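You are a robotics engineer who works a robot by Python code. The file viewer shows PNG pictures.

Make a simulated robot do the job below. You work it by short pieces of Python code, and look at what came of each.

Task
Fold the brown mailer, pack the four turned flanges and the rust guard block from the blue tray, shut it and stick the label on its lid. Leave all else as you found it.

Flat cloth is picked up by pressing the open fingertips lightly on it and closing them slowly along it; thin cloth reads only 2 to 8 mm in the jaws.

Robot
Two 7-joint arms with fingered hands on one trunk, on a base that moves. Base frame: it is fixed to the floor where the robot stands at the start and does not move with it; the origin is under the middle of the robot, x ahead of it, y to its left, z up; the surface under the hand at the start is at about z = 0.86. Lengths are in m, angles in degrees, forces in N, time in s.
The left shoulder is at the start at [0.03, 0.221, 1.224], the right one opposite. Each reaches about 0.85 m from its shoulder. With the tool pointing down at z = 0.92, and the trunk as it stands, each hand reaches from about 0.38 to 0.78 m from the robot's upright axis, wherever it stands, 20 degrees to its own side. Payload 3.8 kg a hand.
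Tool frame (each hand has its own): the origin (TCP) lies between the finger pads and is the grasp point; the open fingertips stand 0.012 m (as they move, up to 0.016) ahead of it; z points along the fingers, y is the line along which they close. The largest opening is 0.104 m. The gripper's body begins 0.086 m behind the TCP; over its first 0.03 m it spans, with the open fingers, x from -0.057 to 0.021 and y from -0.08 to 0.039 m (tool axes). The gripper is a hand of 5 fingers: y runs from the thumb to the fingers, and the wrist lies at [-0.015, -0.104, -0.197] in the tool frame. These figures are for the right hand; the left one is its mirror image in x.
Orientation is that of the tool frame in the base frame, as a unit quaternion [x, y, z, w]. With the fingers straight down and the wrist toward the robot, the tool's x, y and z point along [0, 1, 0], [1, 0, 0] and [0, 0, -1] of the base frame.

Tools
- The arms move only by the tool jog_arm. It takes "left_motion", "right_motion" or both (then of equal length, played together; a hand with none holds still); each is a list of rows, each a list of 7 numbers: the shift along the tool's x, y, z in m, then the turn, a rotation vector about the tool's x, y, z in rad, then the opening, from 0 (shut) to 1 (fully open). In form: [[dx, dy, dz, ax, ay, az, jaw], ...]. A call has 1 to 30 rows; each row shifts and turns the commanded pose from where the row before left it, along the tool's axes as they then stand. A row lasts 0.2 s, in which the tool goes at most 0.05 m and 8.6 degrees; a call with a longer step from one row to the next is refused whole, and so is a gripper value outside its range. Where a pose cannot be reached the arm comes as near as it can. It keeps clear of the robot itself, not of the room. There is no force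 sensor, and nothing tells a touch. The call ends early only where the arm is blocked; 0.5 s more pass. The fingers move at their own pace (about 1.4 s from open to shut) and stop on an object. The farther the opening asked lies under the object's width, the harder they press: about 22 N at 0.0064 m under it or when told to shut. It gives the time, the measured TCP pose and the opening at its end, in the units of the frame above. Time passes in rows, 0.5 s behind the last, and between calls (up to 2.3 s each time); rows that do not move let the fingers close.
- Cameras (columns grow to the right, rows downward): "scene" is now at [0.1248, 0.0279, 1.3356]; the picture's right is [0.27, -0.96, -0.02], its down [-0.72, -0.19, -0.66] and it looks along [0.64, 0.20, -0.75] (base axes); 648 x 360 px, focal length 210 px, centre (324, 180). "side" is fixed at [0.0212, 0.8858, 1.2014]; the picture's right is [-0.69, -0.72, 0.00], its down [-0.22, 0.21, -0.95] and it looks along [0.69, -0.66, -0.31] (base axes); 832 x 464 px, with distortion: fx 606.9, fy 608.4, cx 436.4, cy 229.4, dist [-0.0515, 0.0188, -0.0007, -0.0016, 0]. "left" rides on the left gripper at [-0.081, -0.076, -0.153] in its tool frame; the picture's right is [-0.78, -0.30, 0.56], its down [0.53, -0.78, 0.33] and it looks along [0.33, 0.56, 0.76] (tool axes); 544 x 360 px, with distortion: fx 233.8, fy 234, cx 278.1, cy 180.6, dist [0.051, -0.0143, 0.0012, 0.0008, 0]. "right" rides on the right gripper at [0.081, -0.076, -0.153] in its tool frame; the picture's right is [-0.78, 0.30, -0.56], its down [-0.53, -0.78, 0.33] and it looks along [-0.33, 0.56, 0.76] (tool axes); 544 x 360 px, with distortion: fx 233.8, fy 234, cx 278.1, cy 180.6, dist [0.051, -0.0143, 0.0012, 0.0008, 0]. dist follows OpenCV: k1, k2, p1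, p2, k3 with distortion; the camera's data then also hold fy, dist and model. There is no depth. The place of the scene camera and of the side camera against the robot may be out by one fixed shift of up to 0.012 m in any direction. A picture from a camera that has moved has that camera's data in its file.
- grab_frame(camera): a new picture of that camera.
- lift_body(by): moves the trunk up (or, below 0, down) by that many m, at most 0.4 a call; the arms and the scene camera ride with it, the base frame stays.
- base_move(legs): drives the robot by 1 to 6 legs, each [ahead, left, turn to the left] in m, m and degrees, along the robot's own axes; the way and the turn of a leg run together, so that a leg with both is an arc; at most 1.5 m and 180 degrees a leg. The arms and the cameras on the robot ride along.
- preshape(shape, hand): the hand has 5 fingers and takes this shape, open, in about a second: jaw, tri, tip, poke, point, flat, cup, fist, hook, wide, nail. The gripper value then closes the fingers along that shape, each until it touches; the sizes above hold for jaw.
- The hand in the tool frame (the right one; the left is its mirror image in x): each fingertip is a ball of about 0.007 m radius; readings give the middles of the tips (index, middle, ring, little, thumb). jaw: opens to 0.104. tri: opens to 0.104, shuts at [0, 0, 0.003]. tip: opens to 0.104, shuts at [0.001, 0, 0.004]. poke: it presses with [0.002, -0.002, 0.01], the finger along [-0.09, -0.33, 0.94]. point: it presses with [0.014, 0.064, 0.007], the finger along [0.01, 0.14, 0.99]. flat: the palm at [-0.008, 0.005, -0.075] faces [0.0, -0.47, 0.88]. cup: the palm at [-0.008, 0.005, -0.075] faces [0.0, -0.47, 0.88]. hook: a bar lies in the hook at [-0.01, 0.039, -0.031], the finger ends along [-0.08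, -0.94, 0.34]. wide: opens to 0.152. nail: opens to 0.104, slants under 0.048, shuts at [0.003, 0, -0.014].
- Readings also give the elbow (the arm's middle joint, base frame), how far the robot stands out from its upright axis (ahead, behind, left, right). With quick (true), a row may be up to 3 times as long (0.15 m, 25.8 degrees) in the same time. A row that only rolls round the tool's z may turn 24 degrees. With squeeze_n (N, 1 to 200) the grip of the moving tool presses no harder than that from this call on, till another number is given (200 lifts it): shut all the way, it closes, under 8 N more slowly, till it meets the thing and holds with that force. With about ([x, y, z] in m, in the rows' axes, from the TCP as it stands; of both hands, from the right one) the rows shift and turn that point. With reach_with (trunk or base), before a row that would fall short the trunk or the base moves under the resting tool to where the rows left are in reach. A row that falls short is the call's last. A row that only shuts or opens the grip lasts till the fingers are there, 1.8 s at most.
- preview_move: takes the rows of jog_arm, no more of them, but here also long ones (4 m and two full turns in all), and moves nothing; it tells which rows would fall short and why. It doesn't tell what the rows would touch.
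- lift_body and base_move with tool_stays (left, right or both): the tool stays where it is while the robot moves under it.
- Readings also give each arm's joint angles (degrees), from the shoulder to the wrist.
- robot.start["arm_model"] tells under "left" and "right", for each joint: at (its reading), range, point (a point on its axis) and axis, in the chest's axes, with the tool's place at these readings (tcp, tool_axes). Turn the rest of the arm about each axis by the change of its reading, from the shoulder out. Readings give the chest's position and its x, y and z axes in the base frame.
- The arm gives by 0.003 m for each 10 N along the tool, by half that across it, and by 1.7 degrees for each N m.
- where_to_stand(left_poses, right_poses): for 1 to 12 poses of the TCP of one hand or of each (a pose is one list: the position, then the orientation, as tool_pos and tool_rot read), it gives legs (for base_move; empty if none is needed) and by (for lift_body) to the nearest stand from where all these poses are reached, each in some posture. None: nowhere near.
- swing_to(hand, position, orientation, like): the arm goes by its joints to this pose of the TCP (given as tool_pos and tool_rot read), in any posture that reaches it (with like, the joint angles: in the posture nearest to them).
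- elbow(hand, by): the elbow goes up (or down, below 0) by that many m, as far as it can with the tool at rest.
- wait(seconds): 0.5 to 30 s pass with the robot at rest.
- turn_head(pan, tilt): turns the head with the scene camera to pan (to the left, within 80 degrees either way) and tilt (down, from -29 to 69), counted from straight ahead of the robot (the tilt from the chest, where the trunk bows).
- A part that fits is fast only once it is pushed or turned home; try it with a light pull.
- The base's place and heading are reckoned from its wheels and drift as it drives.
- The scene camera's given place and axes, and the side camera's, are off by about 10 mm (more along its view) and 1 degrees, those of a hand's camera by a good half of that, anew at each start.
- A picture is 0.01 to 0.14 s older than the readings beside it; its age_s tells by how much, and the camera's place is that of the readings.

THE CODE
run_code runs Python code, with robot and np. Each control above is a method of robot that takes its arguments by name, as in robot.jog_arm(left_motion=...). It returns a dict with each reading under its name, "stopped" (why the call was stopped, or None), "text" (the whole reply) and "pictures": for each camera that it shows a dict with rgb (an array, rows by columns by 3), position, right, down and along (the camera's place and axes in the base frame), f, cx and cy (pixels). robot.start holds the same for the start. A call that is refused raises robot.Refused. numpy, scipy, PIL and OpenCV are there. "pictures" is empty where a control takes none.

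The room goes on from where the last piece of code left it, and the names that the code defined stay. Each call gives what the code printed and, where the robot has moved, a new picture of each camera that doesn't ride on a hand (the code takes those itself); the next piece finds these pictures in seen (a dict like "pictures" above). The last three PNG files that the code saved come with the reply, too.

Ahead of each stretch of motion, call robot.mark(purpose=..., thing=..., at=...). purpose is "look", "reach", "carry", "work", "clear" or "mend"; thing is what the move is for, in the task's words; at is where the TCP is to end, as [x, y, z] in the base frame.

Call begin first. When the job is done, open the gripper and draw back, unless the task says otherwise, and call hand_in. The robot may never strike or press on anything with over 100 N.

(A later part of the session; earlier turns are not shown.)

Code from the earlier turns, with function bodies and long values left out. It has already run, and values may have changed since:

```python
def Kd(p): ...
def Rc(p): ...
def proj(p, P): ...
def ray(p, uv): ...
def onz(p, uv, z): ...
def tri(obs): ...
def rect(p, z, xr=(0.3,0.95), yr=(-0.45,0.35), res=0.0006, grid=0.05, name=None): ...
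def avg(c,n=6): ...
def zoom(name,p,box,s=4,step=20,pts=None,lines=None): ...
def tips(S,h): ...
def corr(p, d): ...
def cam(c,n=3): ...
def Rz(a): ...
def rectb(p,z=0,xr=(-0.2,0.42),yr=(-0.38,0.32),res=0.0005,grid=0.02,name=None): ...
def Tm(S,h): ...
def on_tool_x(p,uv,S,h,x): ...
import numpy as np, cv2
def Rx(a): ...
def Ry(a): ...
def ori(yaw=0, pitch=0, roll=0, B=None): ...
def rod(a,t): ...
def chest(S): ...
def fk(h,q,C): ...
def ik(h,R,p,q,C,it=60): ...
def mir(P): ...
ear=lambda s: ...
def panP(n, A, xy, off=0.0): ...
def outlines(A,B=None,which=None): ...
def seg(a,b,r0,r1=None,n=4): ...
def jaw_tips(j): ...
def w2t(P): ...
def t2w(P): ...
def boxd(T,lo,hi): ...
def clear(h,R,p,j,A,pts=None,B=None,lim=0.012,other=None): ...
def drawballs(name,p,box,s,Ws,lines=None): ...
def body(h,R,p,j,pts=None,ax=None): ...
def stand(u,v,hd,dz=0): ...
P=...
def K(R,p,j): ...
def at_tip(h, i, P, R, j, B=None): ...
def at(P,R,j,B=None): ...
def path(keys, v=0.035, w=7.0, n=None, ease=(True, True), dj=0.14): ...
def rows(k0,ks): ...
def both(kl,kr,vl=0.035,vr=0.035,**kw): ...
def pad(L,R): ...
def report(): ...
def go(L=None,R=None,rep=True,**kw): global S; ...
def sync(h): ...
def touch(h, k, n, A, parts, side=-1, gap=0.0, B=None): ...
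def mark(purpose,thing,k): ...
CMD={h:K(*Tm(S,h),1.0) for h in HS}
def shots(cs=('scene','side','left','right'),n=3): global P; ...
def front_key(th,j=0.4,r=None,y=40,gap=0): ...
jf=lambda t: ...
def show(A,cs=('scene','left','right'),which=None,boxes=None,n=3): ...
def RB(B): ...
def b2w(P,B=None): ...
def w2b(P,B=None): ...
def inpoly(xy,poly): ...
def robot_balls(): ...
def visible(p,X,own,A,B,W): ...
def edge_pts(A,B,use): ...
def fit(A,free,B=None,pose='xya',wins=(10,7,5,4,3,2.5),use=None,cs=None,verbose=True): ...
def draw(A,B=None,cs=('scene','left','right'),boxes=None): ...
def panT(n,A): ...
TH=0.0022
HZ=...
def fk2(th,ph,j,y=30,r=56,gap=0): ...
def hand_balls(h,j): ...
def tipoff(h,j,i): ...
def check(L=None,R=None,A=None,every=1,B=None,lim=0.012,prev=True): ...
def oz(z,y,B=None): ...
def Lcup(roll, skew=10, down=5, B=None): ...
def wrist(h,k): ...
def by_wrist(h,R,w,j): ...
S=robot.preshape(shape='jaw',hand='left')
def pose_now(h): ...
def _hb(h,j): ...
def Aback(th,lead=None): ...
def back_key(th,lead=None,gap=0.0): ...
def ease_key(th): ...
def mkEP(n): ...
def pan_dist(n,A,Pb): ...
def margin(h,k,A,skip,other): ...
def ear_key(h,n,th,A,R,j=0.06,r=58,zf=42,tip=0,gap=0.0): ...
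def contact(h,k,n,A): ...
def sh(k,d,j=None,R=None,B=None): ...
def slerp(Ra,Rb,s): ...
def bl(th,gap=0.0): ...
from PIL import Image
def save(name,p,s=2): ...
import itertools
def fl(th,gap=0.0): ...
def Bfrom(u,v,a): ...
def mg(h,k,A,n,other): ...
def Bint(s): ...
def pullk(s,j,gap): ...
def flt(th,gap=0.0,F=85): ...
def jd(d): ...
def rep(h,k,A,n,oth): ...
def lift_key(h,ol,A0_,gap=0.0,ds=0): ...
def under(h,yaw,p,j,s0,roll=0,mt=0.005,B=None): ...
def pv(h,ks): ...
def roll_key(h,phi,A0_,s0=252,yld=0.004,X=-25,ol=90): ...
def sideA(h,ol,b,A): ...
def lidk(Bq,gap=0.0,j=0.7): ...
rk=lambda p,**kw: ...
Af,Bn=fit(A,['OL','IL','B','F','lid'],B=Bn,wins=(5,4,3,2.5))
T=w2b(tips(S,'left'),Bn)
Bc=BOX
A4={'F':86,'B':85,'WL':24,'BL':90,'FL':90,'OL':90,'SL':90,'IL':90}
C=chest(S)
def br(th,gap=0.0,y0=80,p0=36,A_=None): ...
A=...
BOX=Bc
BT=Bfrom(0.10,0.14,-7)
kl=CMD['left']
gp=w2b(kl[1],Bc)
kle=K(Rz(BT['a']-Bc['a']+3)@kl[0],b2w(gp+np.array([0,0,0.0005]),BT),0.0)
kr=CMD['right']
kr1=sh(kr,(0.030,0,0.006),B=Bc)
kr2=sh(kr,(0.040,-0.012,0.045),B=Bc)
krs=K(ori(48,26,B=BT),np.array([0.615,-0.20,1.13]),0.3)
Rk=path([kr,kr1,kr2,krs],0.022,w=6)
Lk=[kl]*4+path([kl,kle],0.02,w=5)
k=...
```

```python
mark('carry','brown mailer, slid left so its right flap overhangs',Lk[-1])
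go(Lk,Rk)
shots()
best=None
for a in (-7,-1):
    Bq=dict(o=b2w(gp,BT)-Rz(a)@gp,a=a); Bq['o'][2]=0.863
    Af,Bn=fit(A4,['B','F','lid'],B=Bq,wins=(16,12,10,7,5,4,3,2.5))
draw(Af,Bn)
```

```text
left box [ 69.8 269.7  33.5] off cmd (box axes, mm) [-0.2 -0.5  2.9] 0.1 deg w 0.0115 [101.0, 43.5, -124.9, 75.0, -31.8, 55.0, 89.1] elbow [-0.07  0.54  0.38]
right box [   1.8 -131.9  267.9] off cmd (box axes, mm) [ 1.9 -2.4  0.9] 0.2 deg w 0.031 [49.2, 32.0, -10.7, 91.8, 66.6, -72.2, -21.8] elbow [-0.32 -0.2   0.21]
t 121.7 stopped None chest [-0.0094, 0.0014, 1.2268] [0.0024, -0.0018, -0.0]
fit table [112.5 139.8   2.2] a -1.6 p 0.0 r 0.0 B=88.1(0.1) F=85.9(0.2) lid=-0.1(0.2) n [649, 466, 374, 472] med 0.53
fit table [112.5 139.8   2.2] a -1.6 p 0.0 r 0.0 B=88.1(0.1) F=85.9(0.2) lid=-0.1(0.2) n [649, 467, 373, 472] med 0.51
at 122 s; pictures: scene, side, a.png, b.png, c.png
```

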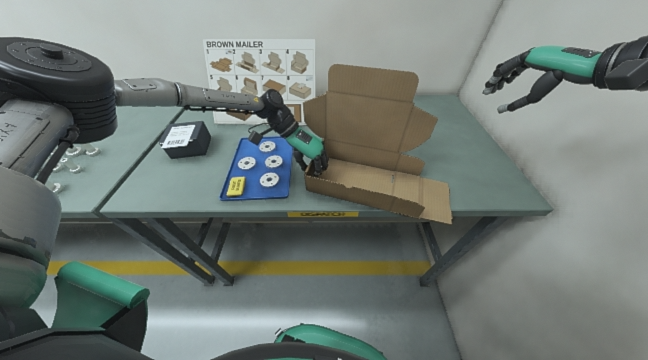

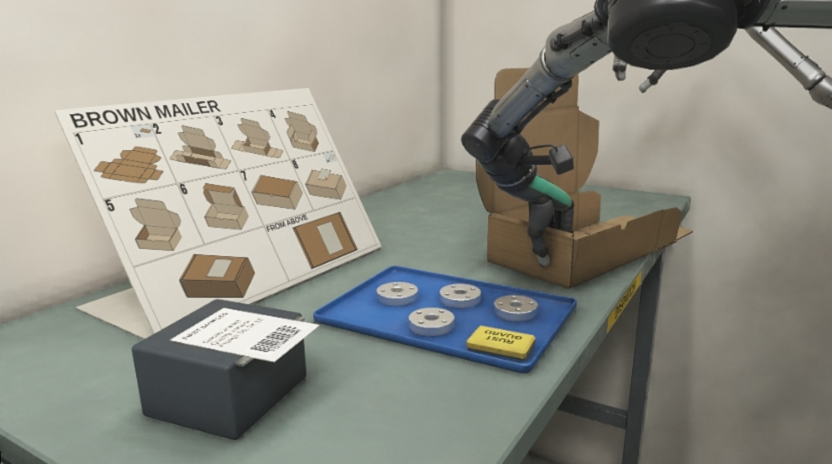

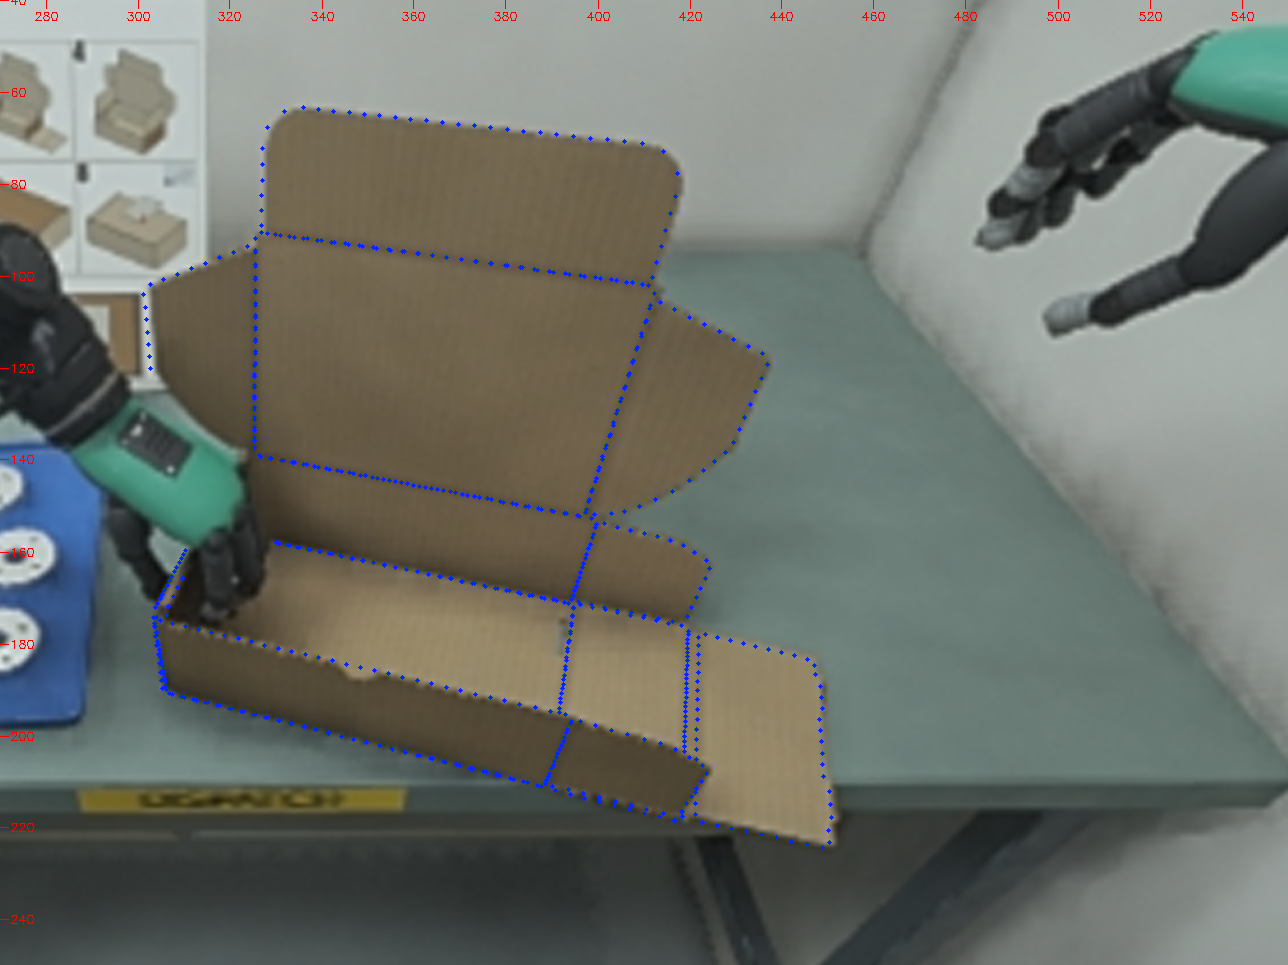

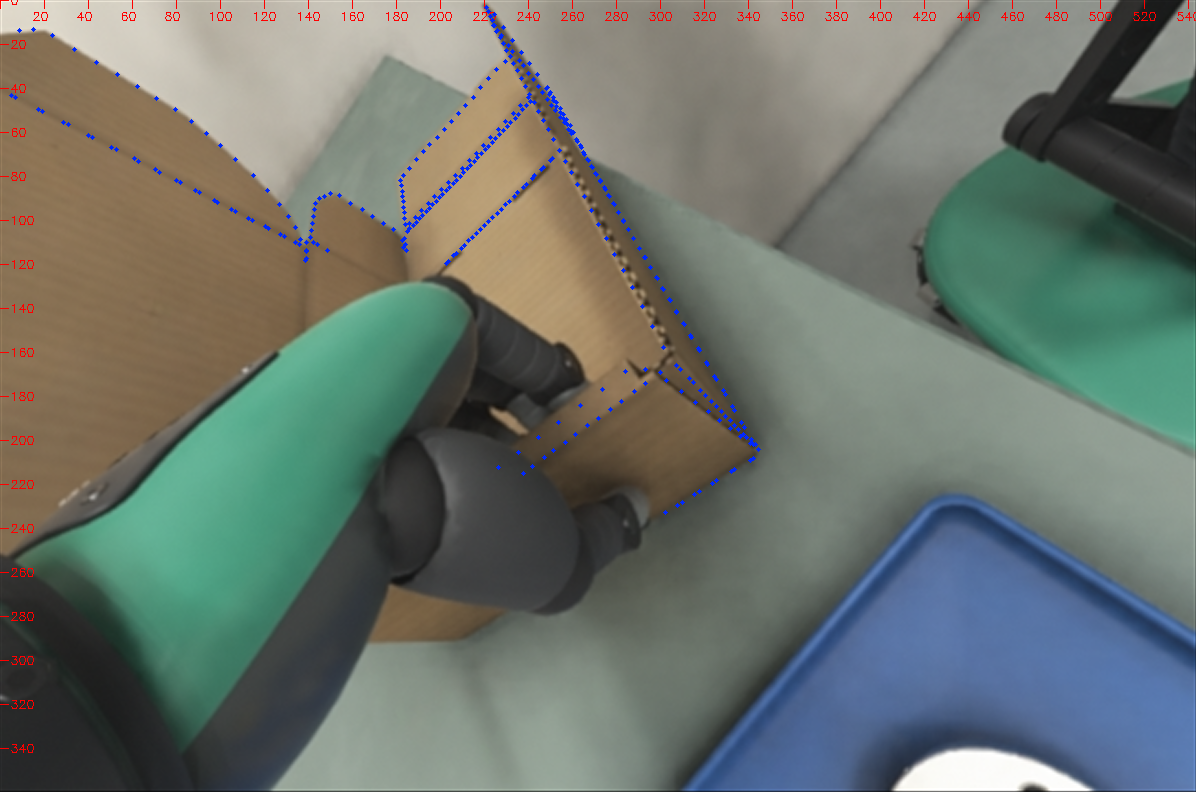

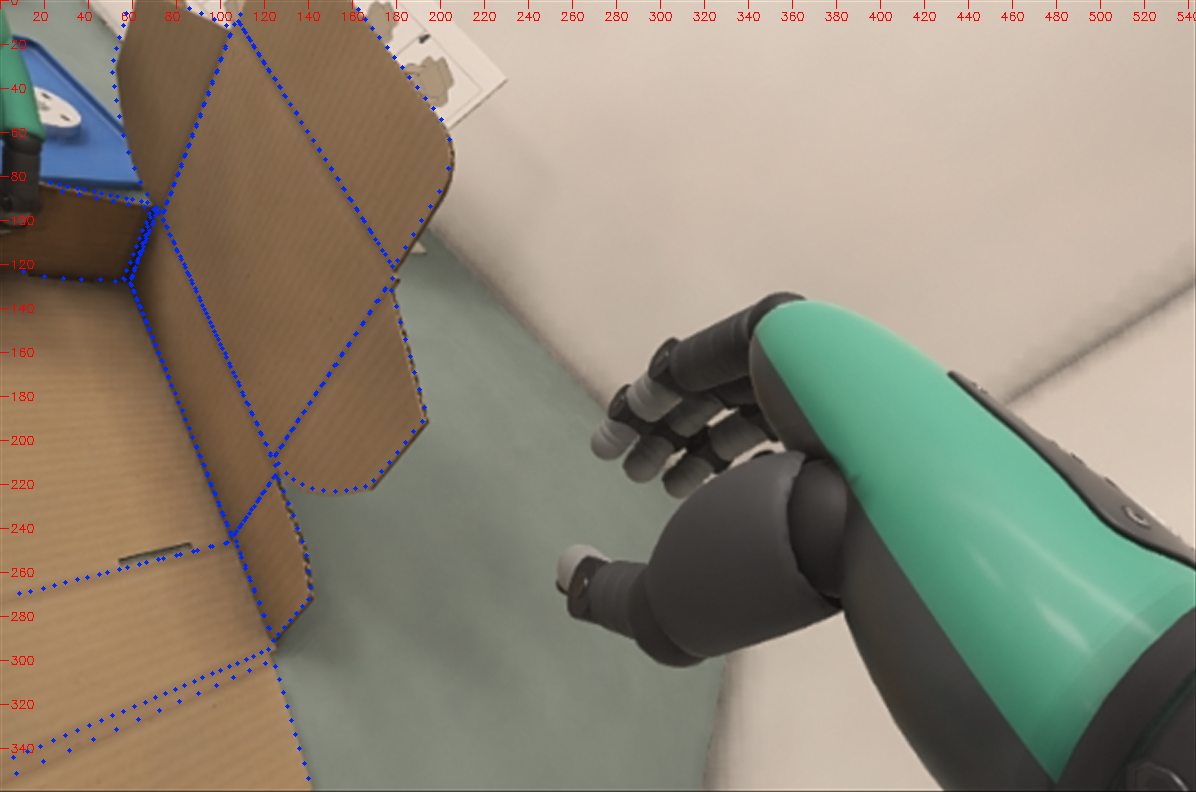

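```python
BOX=dict(o=Bn['o'].copy(),a=Bn['a']); print(BOX)
A4={'F':86,'B':87,'WL':27,'BL':90,'FL':90,'OL':90,'SL':90,'IL':90}
khl=at_tip('left',1,(-0.034,0.035,0.007),ori(-6,4),1.0); WLH=body('left',*khl)[0]
C=chest(S); res=[]
for y,p,ro,r,zf in itertools.product([55,65,75],[25,40,55],[-20,0,20],[52,60],[36]):
    k,A=ear_key('right','BR',0,A4,ori(y,p,ro),r=r,zf=zf,gap=0.0)
    kk,_=ear_key('right','BR',0,A4,ori(y,p,ro),r=r,zf=zf,gap=0.008)
    q=np.array([50,33,-52,54,-47,50,90.])
    for it in range(2): q,e,er,pts=ik('right',kk[0],kk[1],q,C,40)
    m=margin('right',k,A,['BR'],WLH); c=contact('right',k,'BR',A)
    if e<0.001 and q[3]>30 and m[0]>0.006: print(y,p,ro,r,(w2b(k[1])*1000).round(0),c,round(m[0]*1000),m[1],q.round(0))
```

```text
{'o': array([0.5473, 0.0711, 0.863 ]), 'a': np.float64(-1.5563315238361455)}
55 25 -20 60 [ 103. -193.   35.] ('index', array([ 154., -172.])) 10 WR/middle [ 63.  42. -76.  74. -74.  17. 118.]
55 25 0 52 [ 102. -185.   33.] ('thumb', array([ 117., -201.])) 10 WR/index [ 62.  35. -67.  60. -60.  35. 115.]
55 25 0 60 [  94. -193.   33.] ('thumb_tip', array([ 107., -200.])) 16 WR/index [ 61.  37. -67.  63. -60.  34. 116.]
55 25 20 52 [ 101. -184.   31.] ('thumb', array([ 115., -201.])) 18 table/thumb_tip [ 65.  25. -63.  38. -50.  53. 116.]
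55 25 20 60 [  97. -192.   31.] ('thumb_tip', array([ 105., -198.])) 18 OR/thumb_tip [ 64.  27. -63.  40. -50.  53. 116.]
55 40 -20 52 [ 111. -185.   32.] ('index', array([ 152., -173.])) 17 table/thumb_tip [ 45.  32. -47.  64. -51.  30.  75.]
55 40 -20 60 [ 108. -193.   32.] ('index', array([ 152., -181.])) 18 table/thumb_tip [ 44.  33. -46.  65. -51.  30.  75.]
55 40 0 52 [ 102. -184.   30.] ('thumb', array([ 109., -200.])) 15 table/thumb_tip [ 49.  31. -49.  56. -46.  38.  90.]
55 40 0 60 [  96. -192.   31.] ('index', array([ 142., -186.])) 15 table/thumb_tip [ 48.  33. -49.  59. -46.  37.  90.]
55 40 20 52 [ 103. -183.   28.] ('thumb', array([ 107., -199.])) 14 table/thumb_tip [ 54.  26. -50.  41. -41.  49. 102.]
55 40 20 60 [  98. -191.   29.] ('thumb_tip', array([ 101., -195.])) 14 table/thumb_tip [ 53.  27. -50.  43. -41.  49. 102.]
55 55 0 52 [ 102. -183.   28.] ('thumb', array([ 102., -198.])) 11 table/thumb_tip [ 44.  23. -36.  44. -34.  50.  68.]
55 55 0 60 [ 101. -191.   28.] ('index', array([ 139., -192.])) 11 table/thumb_tip [ 43.  24. -36.  46. -34.  50.  68.]
65 25 -20 52 [ 107. -185.   35.] ('index', array([ 154., -166.])) 6 WR/middle [ 58.  35. -63.  64. -64.  33.  95.]
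65 25 -20 60 [ 106. -193.   35.] ('index', array([ 154., -174.])) 13 WR/middle [ 58.  36. -62.  64. -64.  34.  95.]
65 25 0 52 [  97. -185.   33.] ('thumb', array([ 117., -202.])) 11 WR/index [ 63.  29. -62.  49. -57.  49. 102.]
65 25 0 60 [  94. -193.   34.] ('index', array([ 143., -180.])) 18 WR/index [ 62.  31. -62.  51. -57.  49. 103.]
65 40 -20 52 [ 111. -185.   32.] ('index', array([ 152., -176.])) 18 table/thumb_tip [ 51.  28. -46.  50. -48.  47.  67.]
65 40 -20 60 [ 109. -193.   32.] ('index', array([ 152., -184.])) 18 table/thumb_tip [ 50.  29. -46.  51. -48.  47.  67.]
65 40 0 52 [  97. -184.   31.] ('thumb', array([ 109., -202.])) 15 table/thumb_tip [ 55.  26. -49.  42. -45.  54.  83.]
65 40 0 60 [  97. -192.   31.] ('index', array([ 142., -187.])) 15 table/thumb_tip [ 54.  27. -49.  43. -45.  55.  83.]
75 25 -20 52 [ 109. -184.   35.] ('index', array([ 154., -168.])) 9 WR/middle [ 60.  29. -58.  51. -59.  49.  81.]
75 25 -20 60 [ 108. -192.   35.] ('index', array([ 154., -176.])) 15 WR/middle [ 60.  30. -57.  51. -59.  49.  80.]
at 122 s; pictures: none, as the robot has not moved
```

```python
def br(th,gap=0.0):
    Ab=dict(A4); Ab['B']=A4['B']+np.interp(th,[0,35,90,128],[0,2,0,-1])
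    R=ori(np.interp(th,[0,60,128],[66,55,40]),np.interp(th,[0,60],[32,36]),np.interp(th,[0,60,128],[0,4,12]))
    return ear_key('right','BR',th,Ab,R,r=np.interp(th,[0,70],[57,58]),zf=np.interp(th,[0,70],[36,38]),gap=gap)
for t in [0,20,45,70,95,115,128]:
    k,A=br(t); print(t,(w2b(k[1])*1000).round(0),contact('right',k,'BR',A),margin('right',k,A,['BR'],WLH))
ks=br(0,0.012)[0]; kr=CMD['right']; print((w2b(kr[1])*1000).round(0),(w2b(ks[1])*1000).round(0))
RA=path([kr,at((0.100,-0.252,0.14),ori(58,30),0.15),at((0.110,-0.235,0.06),ori(64,32),0.06),ks],0.035)
kl=CMD['left']
LO=[K(kl[0],kl[1],j) for j in (0.14,0.28,0.36)]
check(LO,RA,dict(A4,B=84),every=1,lim=0.012)
```

```text
0 [  95. -190.   32.] ('index', array([ 143., -180.])) (np.float64(0.018005093386914146), 'table/thumb_tip')
20 [  71. -190.   33.] ('index', array([ 143., -182.])) (np.float64(0.016834805381985903), 'OR/thumb_tip')
45 [  45. -179.   34.] ('index_tip', array([ 117., -178.])) (np.float64(0.017388518875108512), 'OR/thumb_tip')
70 [  28. -160.   36.] ('index_tip', array([ 118., -178.])) (np.float64(0.018795345414391325), 'OR/thumb_tip')
95 [  20. -135.   36.] ('index_tip', array([ 118., -179.])) (np.float64(0.019675222533751986), 'OR/thumb_tip')
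115 [  22. -114.   37.] ('index_tip', array([ 118., -178.])) (np.float64(0.019865592600057942), 'base/thumb_tip')
128 [  27. -102.   36.] ('index_tip', array([ 118., -178.])) (np.float64(0.015510501275505314), 'WR/ring')
[  75. -269.  267.] [ 108. -190.   31.]
0 l [-36. 121.  31.] j0.14 [ 100.   44. -123.   75.  -33.   55.   90.]  FL/index_tip 5, BL/little_tip 10, OL/thumb_tip 4, SL/index 11, IL/index_tip 1
0 r [  78. -268.  253.] j0.28 [ 48.  32. -10.  90.  69. -71. -26.]  
1 l [-36. 121.  31.] j0.28 [  99.   44. -121.   75.  -35.   56.   90.]  OL/thumb_tip 11, IL/index_tip 8
1 r [  84. -265.  228.] j0.25 [ 46.  31. -10.  86.  73. -70. -33.]  
2 l [-36. 121.  31.] j0.36 [  98.   45. -120.   75.  -36.   56.   91.]  
2 r [  90. -261.  198.] j0.22 [ 45.  29. -10.  81.  76. -69. -42.]  
3 l [-36. 121.  31.] j0.36 [  97.   45. -118.   75.  -38.   57.   92.]  
3 r [  96. -256.  167.] j0.18 [ 45.  27. -11.  75.  80. -68. -50.]  
4 l [-36. 121.  31.] j0.36 [  96.   45. -117.   75.  -39.   57.   92.]  
4 r [ 100. -252.  137.] j0.15 [ 45.  25. -11.  69.  83. -69. -58.]  
5 l [-36. 121.  31.] j0.36 [  95.   46. -116.   75.  -40.   57.   93.]  
5 r [ 105. -247.  105.] j0.10 [ 46.  23. -11.  61.  85. -69. -67.]  
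6 l [-36. 121.  31.] j0.36 [  94.   46. -114.   75.  -41.   58.   93.]  
6 r [ 109. -240.   74.] j0.07 [ 48.  20. -11.  52.  87. -69. -75.]  
7 l [-36. 121.  31.] j0.36 [  94.   46. -113.   75.  -42.   58.   94.]  
7 r [ 110. -228.   51.] j0.06 [ 49.  18. -11.  46.  88. -69. -81.]  
8 l [-36. 121.  31.] j0.36 [  93.   46. -112.   75.  -42.   58.   94.]  
8 r [ 109. -205.   37.] j0.06 [ 50.  15. -12.  44.  87. -68. -83.]  
9 l [-36. 121.  31.] j0.36 [  92.   46. -111.   75.  -43.   58.   94.]  
9 r [ 108. -190.   31.] j0.06 [ 49.  14. -13.  44.  87. -67. -83.]  BR/index 10
every row is in reach
at 122 s; pictures: scene, side
```

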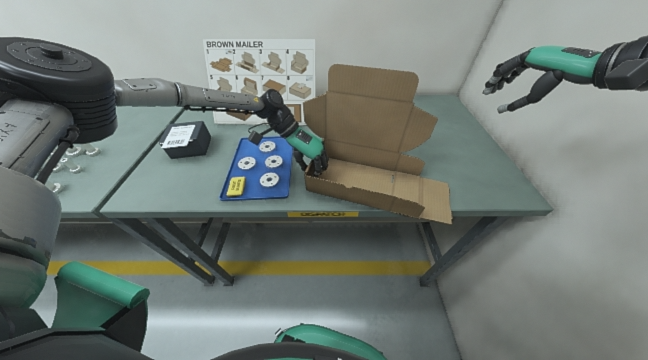

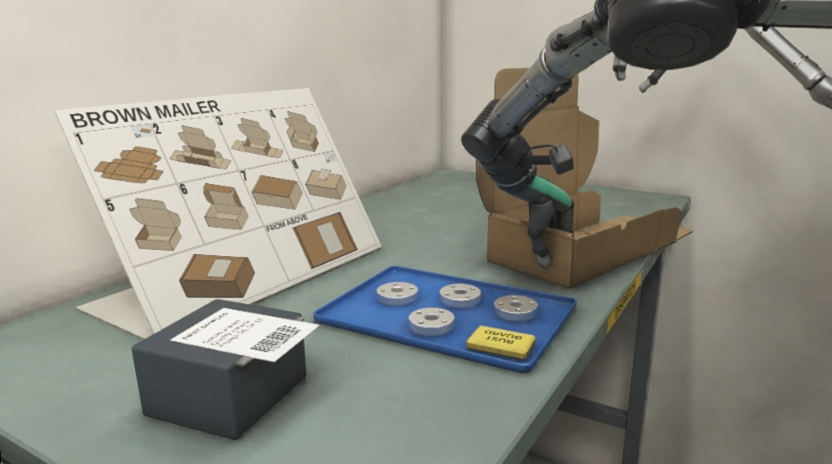

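```python
mark('reach','back-right ear of the brown mailer',RA[-1])
go(LO,RA)
print(S['left_fingertips'])
shots()
Af,Bn=fit(A4,['B','F','OL','IL','WL'],B=BOX)
draw(Af,Bn)
```

```text
left box [-36.9 118.8  33.2] off cmd (box axes, mm) [-0.5 -2.3  2.6] 0.2 deg w 0.0375 [101.0, 43.4, -124.8, 74.8, -31.8, 55.1, 89.1] elbow [-0.07  0.54  0.38]
right box [ 109.  -190.3   32.3] off cmd (box axes, mm) [ 0.9 -0.6  0.8] 0.2 deg w 0.0061 [49.5, 13.5, -11.6, 44.2, 85.3, -67.4, -82.5] elbow [-0.27 -0.12  0.18]
t 124.3 stopped None chest [-0.0096, 0.0011, 1.2268] [0.0024, -0.0018, -0.0]
[[-0.0056, 0.0256, 0.0034], [0.0113, 0.026, 0.0036], [0.0279, 0.0254, -0.0003], [0.0428, 0.028, -0.0121], [0.0, -0.0266, 0.0031]]
fit table [114.2 147.2   2.2] a -2.7 p 0.0 r 0.0 B=83.5(0.1) F=85.5(0.2) OL=87.2(0.3) IL=97.2(0.5) WL=22.0(0.5) n [679, 421, 368, 412] med 0.54
at 124 s; pictures: scene, side, a.png, b.png, c.png
```

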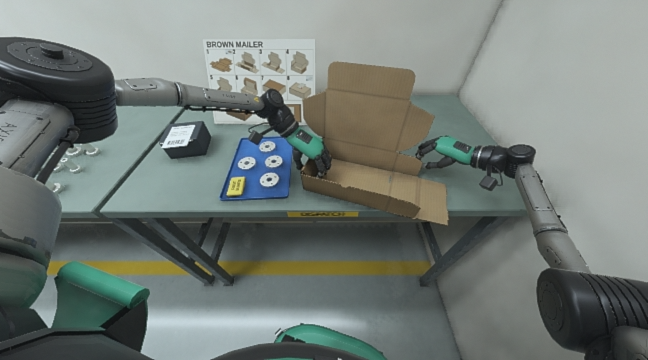

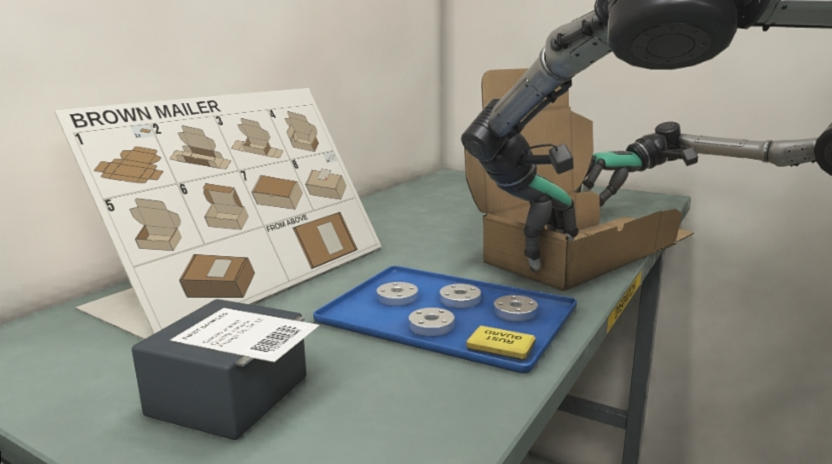

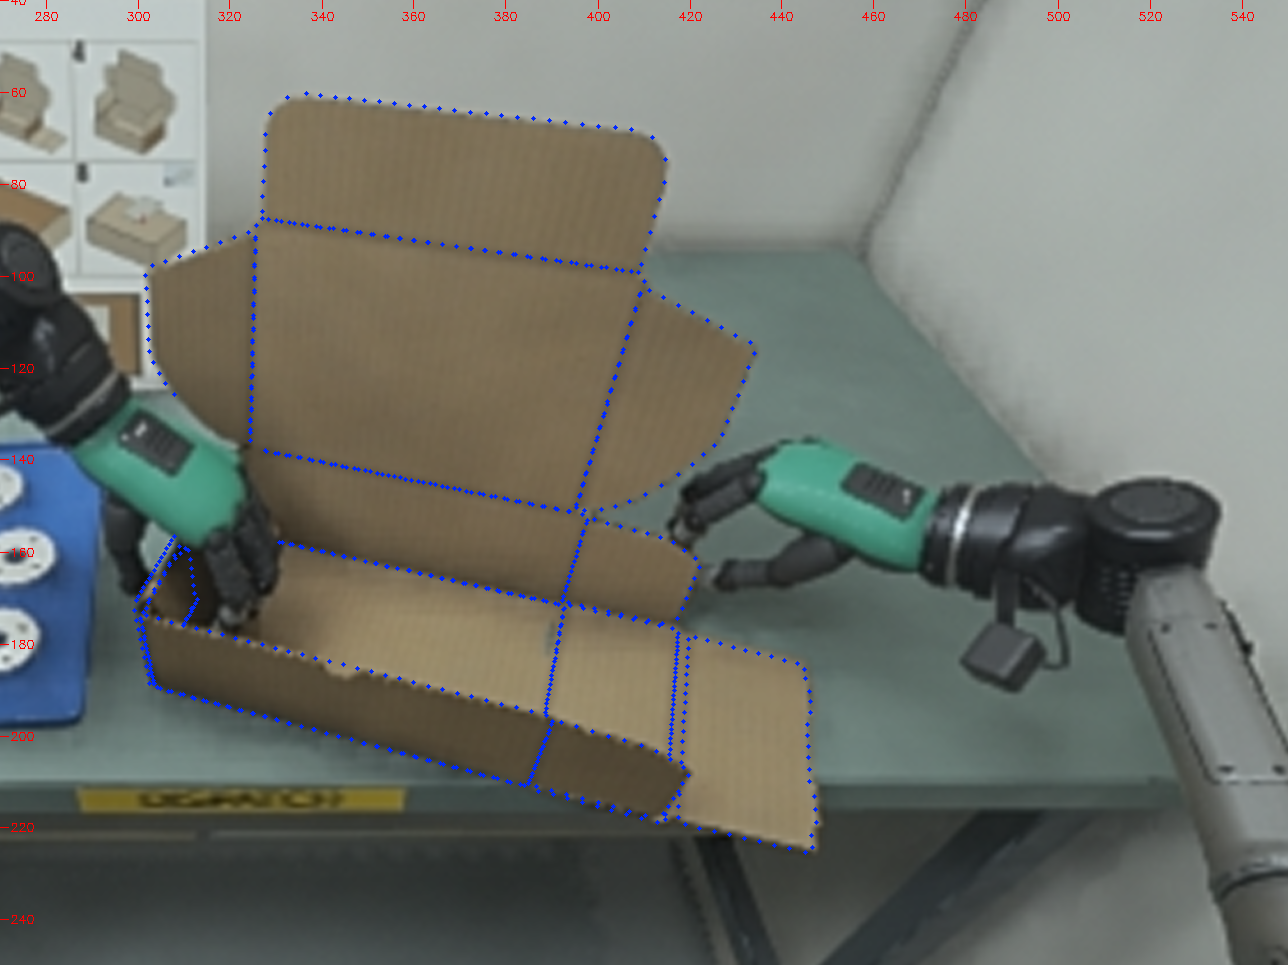

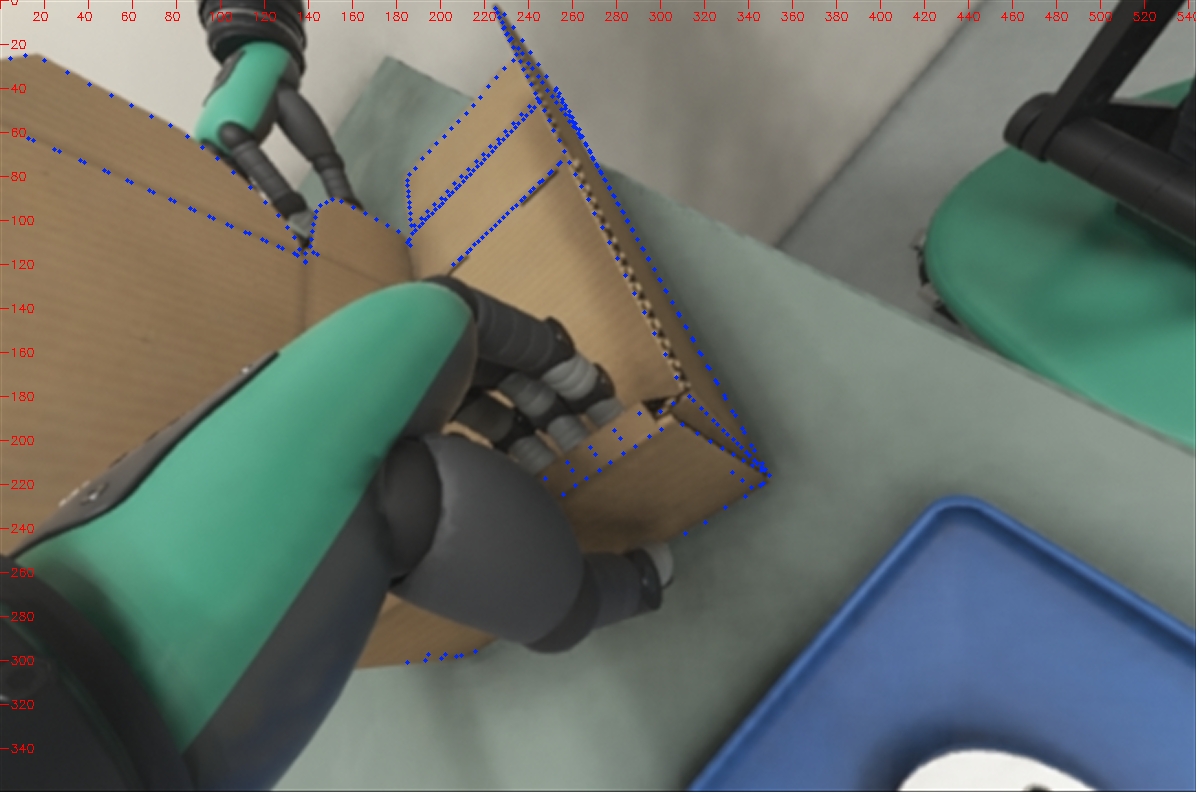

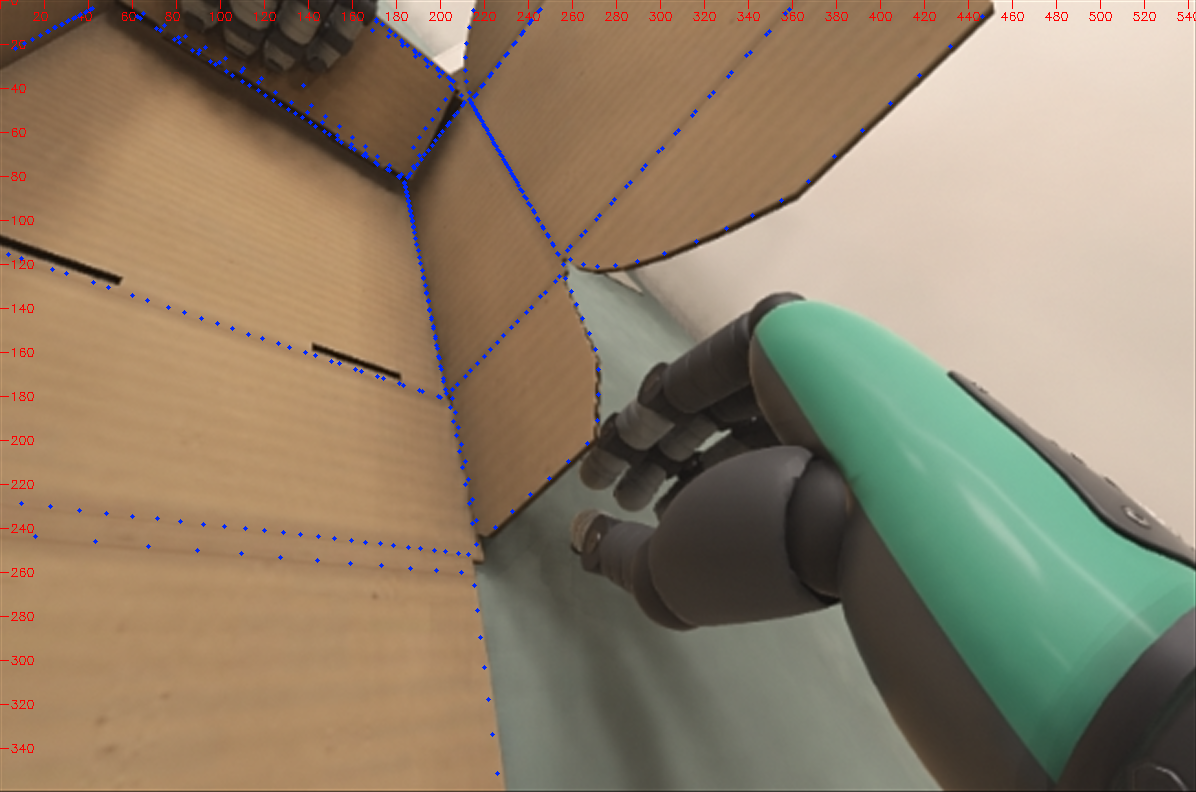

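```python
A=dict(Af); A['SL']=80; A['IL']=80; A['OL']=87
Af,Bn=fit(A,['B','F','OL','IL'],B=Bn,wins=(10,7,5,4,3,2.5))
T=w2b(tips(S,'left'),Bn); print((T*1000).round(1))
zoom('a.png',P['right'],(0,0,260,190),5)
zoom('b.png',P['scene'],(285,135,345,200),16)
zoom('c.png',P['left'],(220,150,380,270),7)
```

```text
fit table [114.4 147.8   2.2] a -2.8 p 0.0 r 0.0 B=83.7(0.1) F=85.5(0.2) OL=88.4(0.2) IL=71.3(0.7) n [664, 416, 373, 390] med 0.53
[[-44.6  84.2  30.3]
 [-27.8  83.5  30.2]
 [-11.2  84.   34.1]
 [  3.7  81.5  46. ]
 [-38.3 136.3  29.5]]
at 124 s; pictures: a.png, b.png, c.png
```

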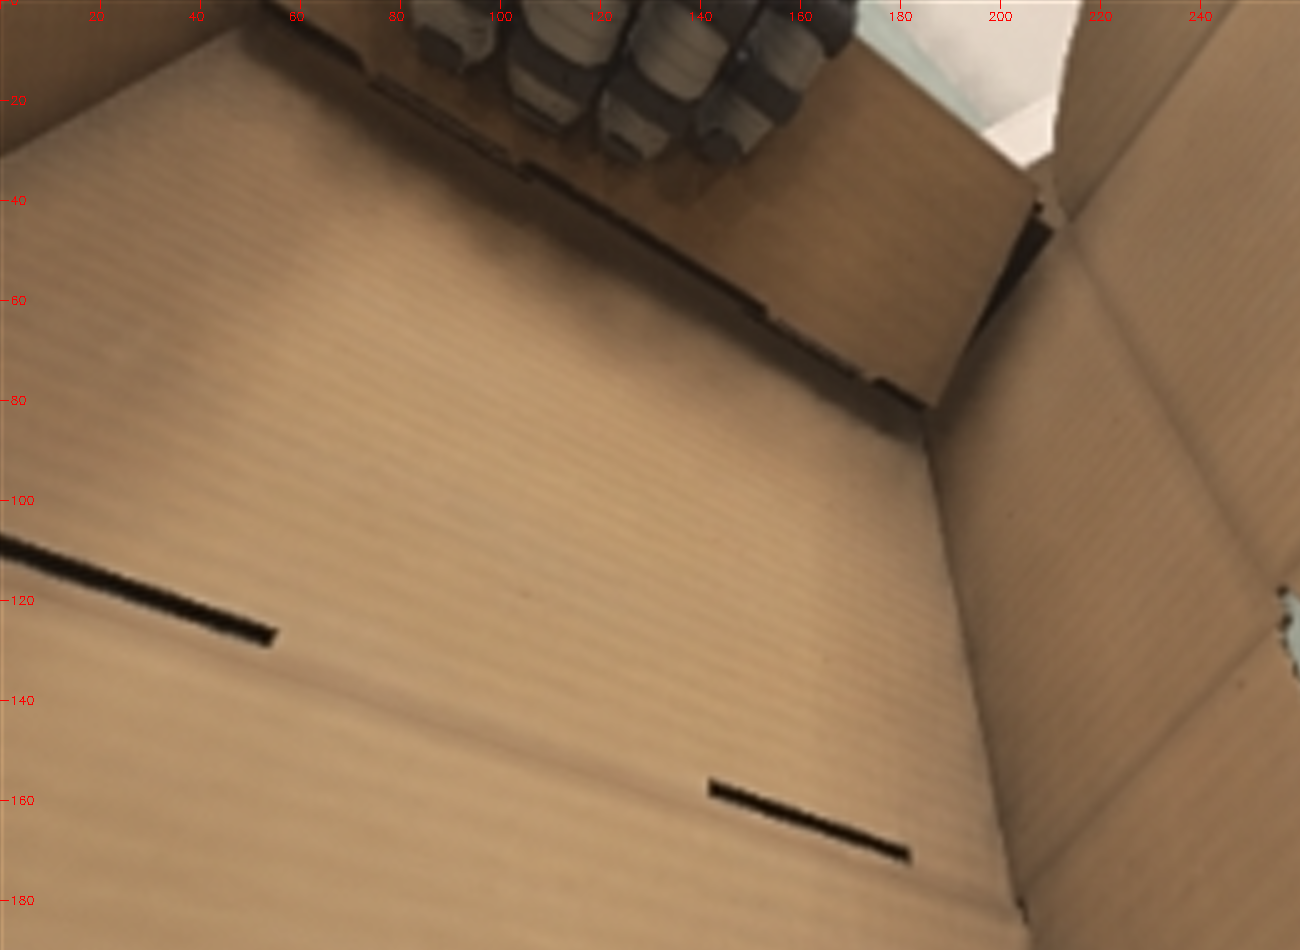

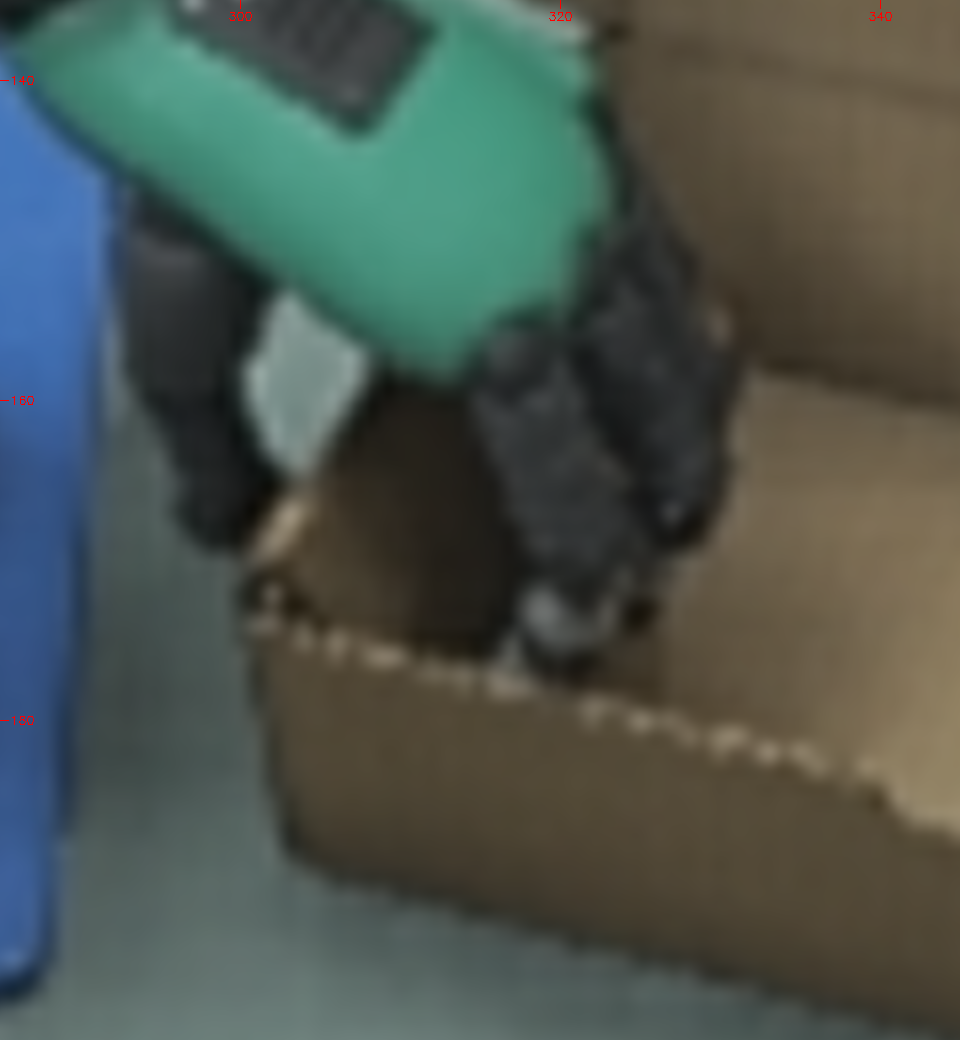

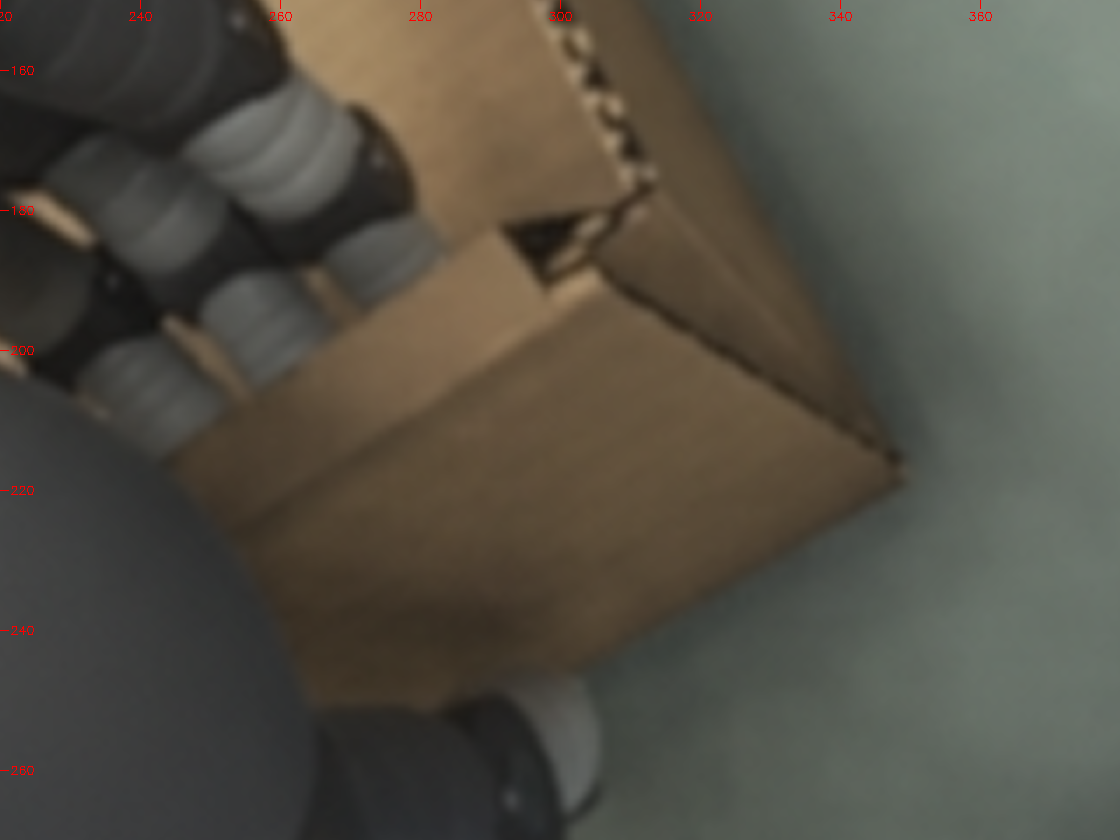

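```python
shots(n=8)
def zz(name,p,box,s,gam=1.0,gain=1.0,pts=None):
    x0,y0,x1,y1=box; a=np.clip(p['rgb'][y0:y1,x0:x1].astype(float)*gain/255,0,1)**gam
    im=Image.fromarray((a*255).astype(np.uint8)).resize(((x1-x0)*s,(y1-y0)*s),Image.BICUBIC)
    if pts is not None:
        from PIL import ImageDraw
        d=ImageDraw.Draw(im)
        for (u,v),c in pts: 
            X=(u-x0+0.5)*s; Y=(v-y0+0.5)*s; d.ellipse([X-3,Y-3,X+3,Y+3],fill=c)
    im.save(name)
zz('a.png',P['right'],(130,40,215,100),15,0.7,1.6)
zz('b.png',P['right'],(45,0,130,50),15,0.7,1.6)
pts=[]
for sl,c in ((60,'red'),(75,'lime'),(90,'blue')):
    A=dict(Af); A['SL']=sl; A['IL']=151-sl
    for n,xy,off in (('SL',(-77,199),-0.0022),('SL',(-77,206),-0.0022),('IL',(-77,206),-0.0022),('OL',(-80.5,199),-0.0022)):
        pts.append((np.ravel(proj(P['left'],b2w(panP(n,A,xy,off),Bn)[None])),c))
zz('c.png',P['left'],(270,165,325,210),22,0.8,1.2,pts)
print(HZ,TH)
```

```text
-0.0011 0.0022
at 124 s; pictures: a.png, b.png, c.png
```

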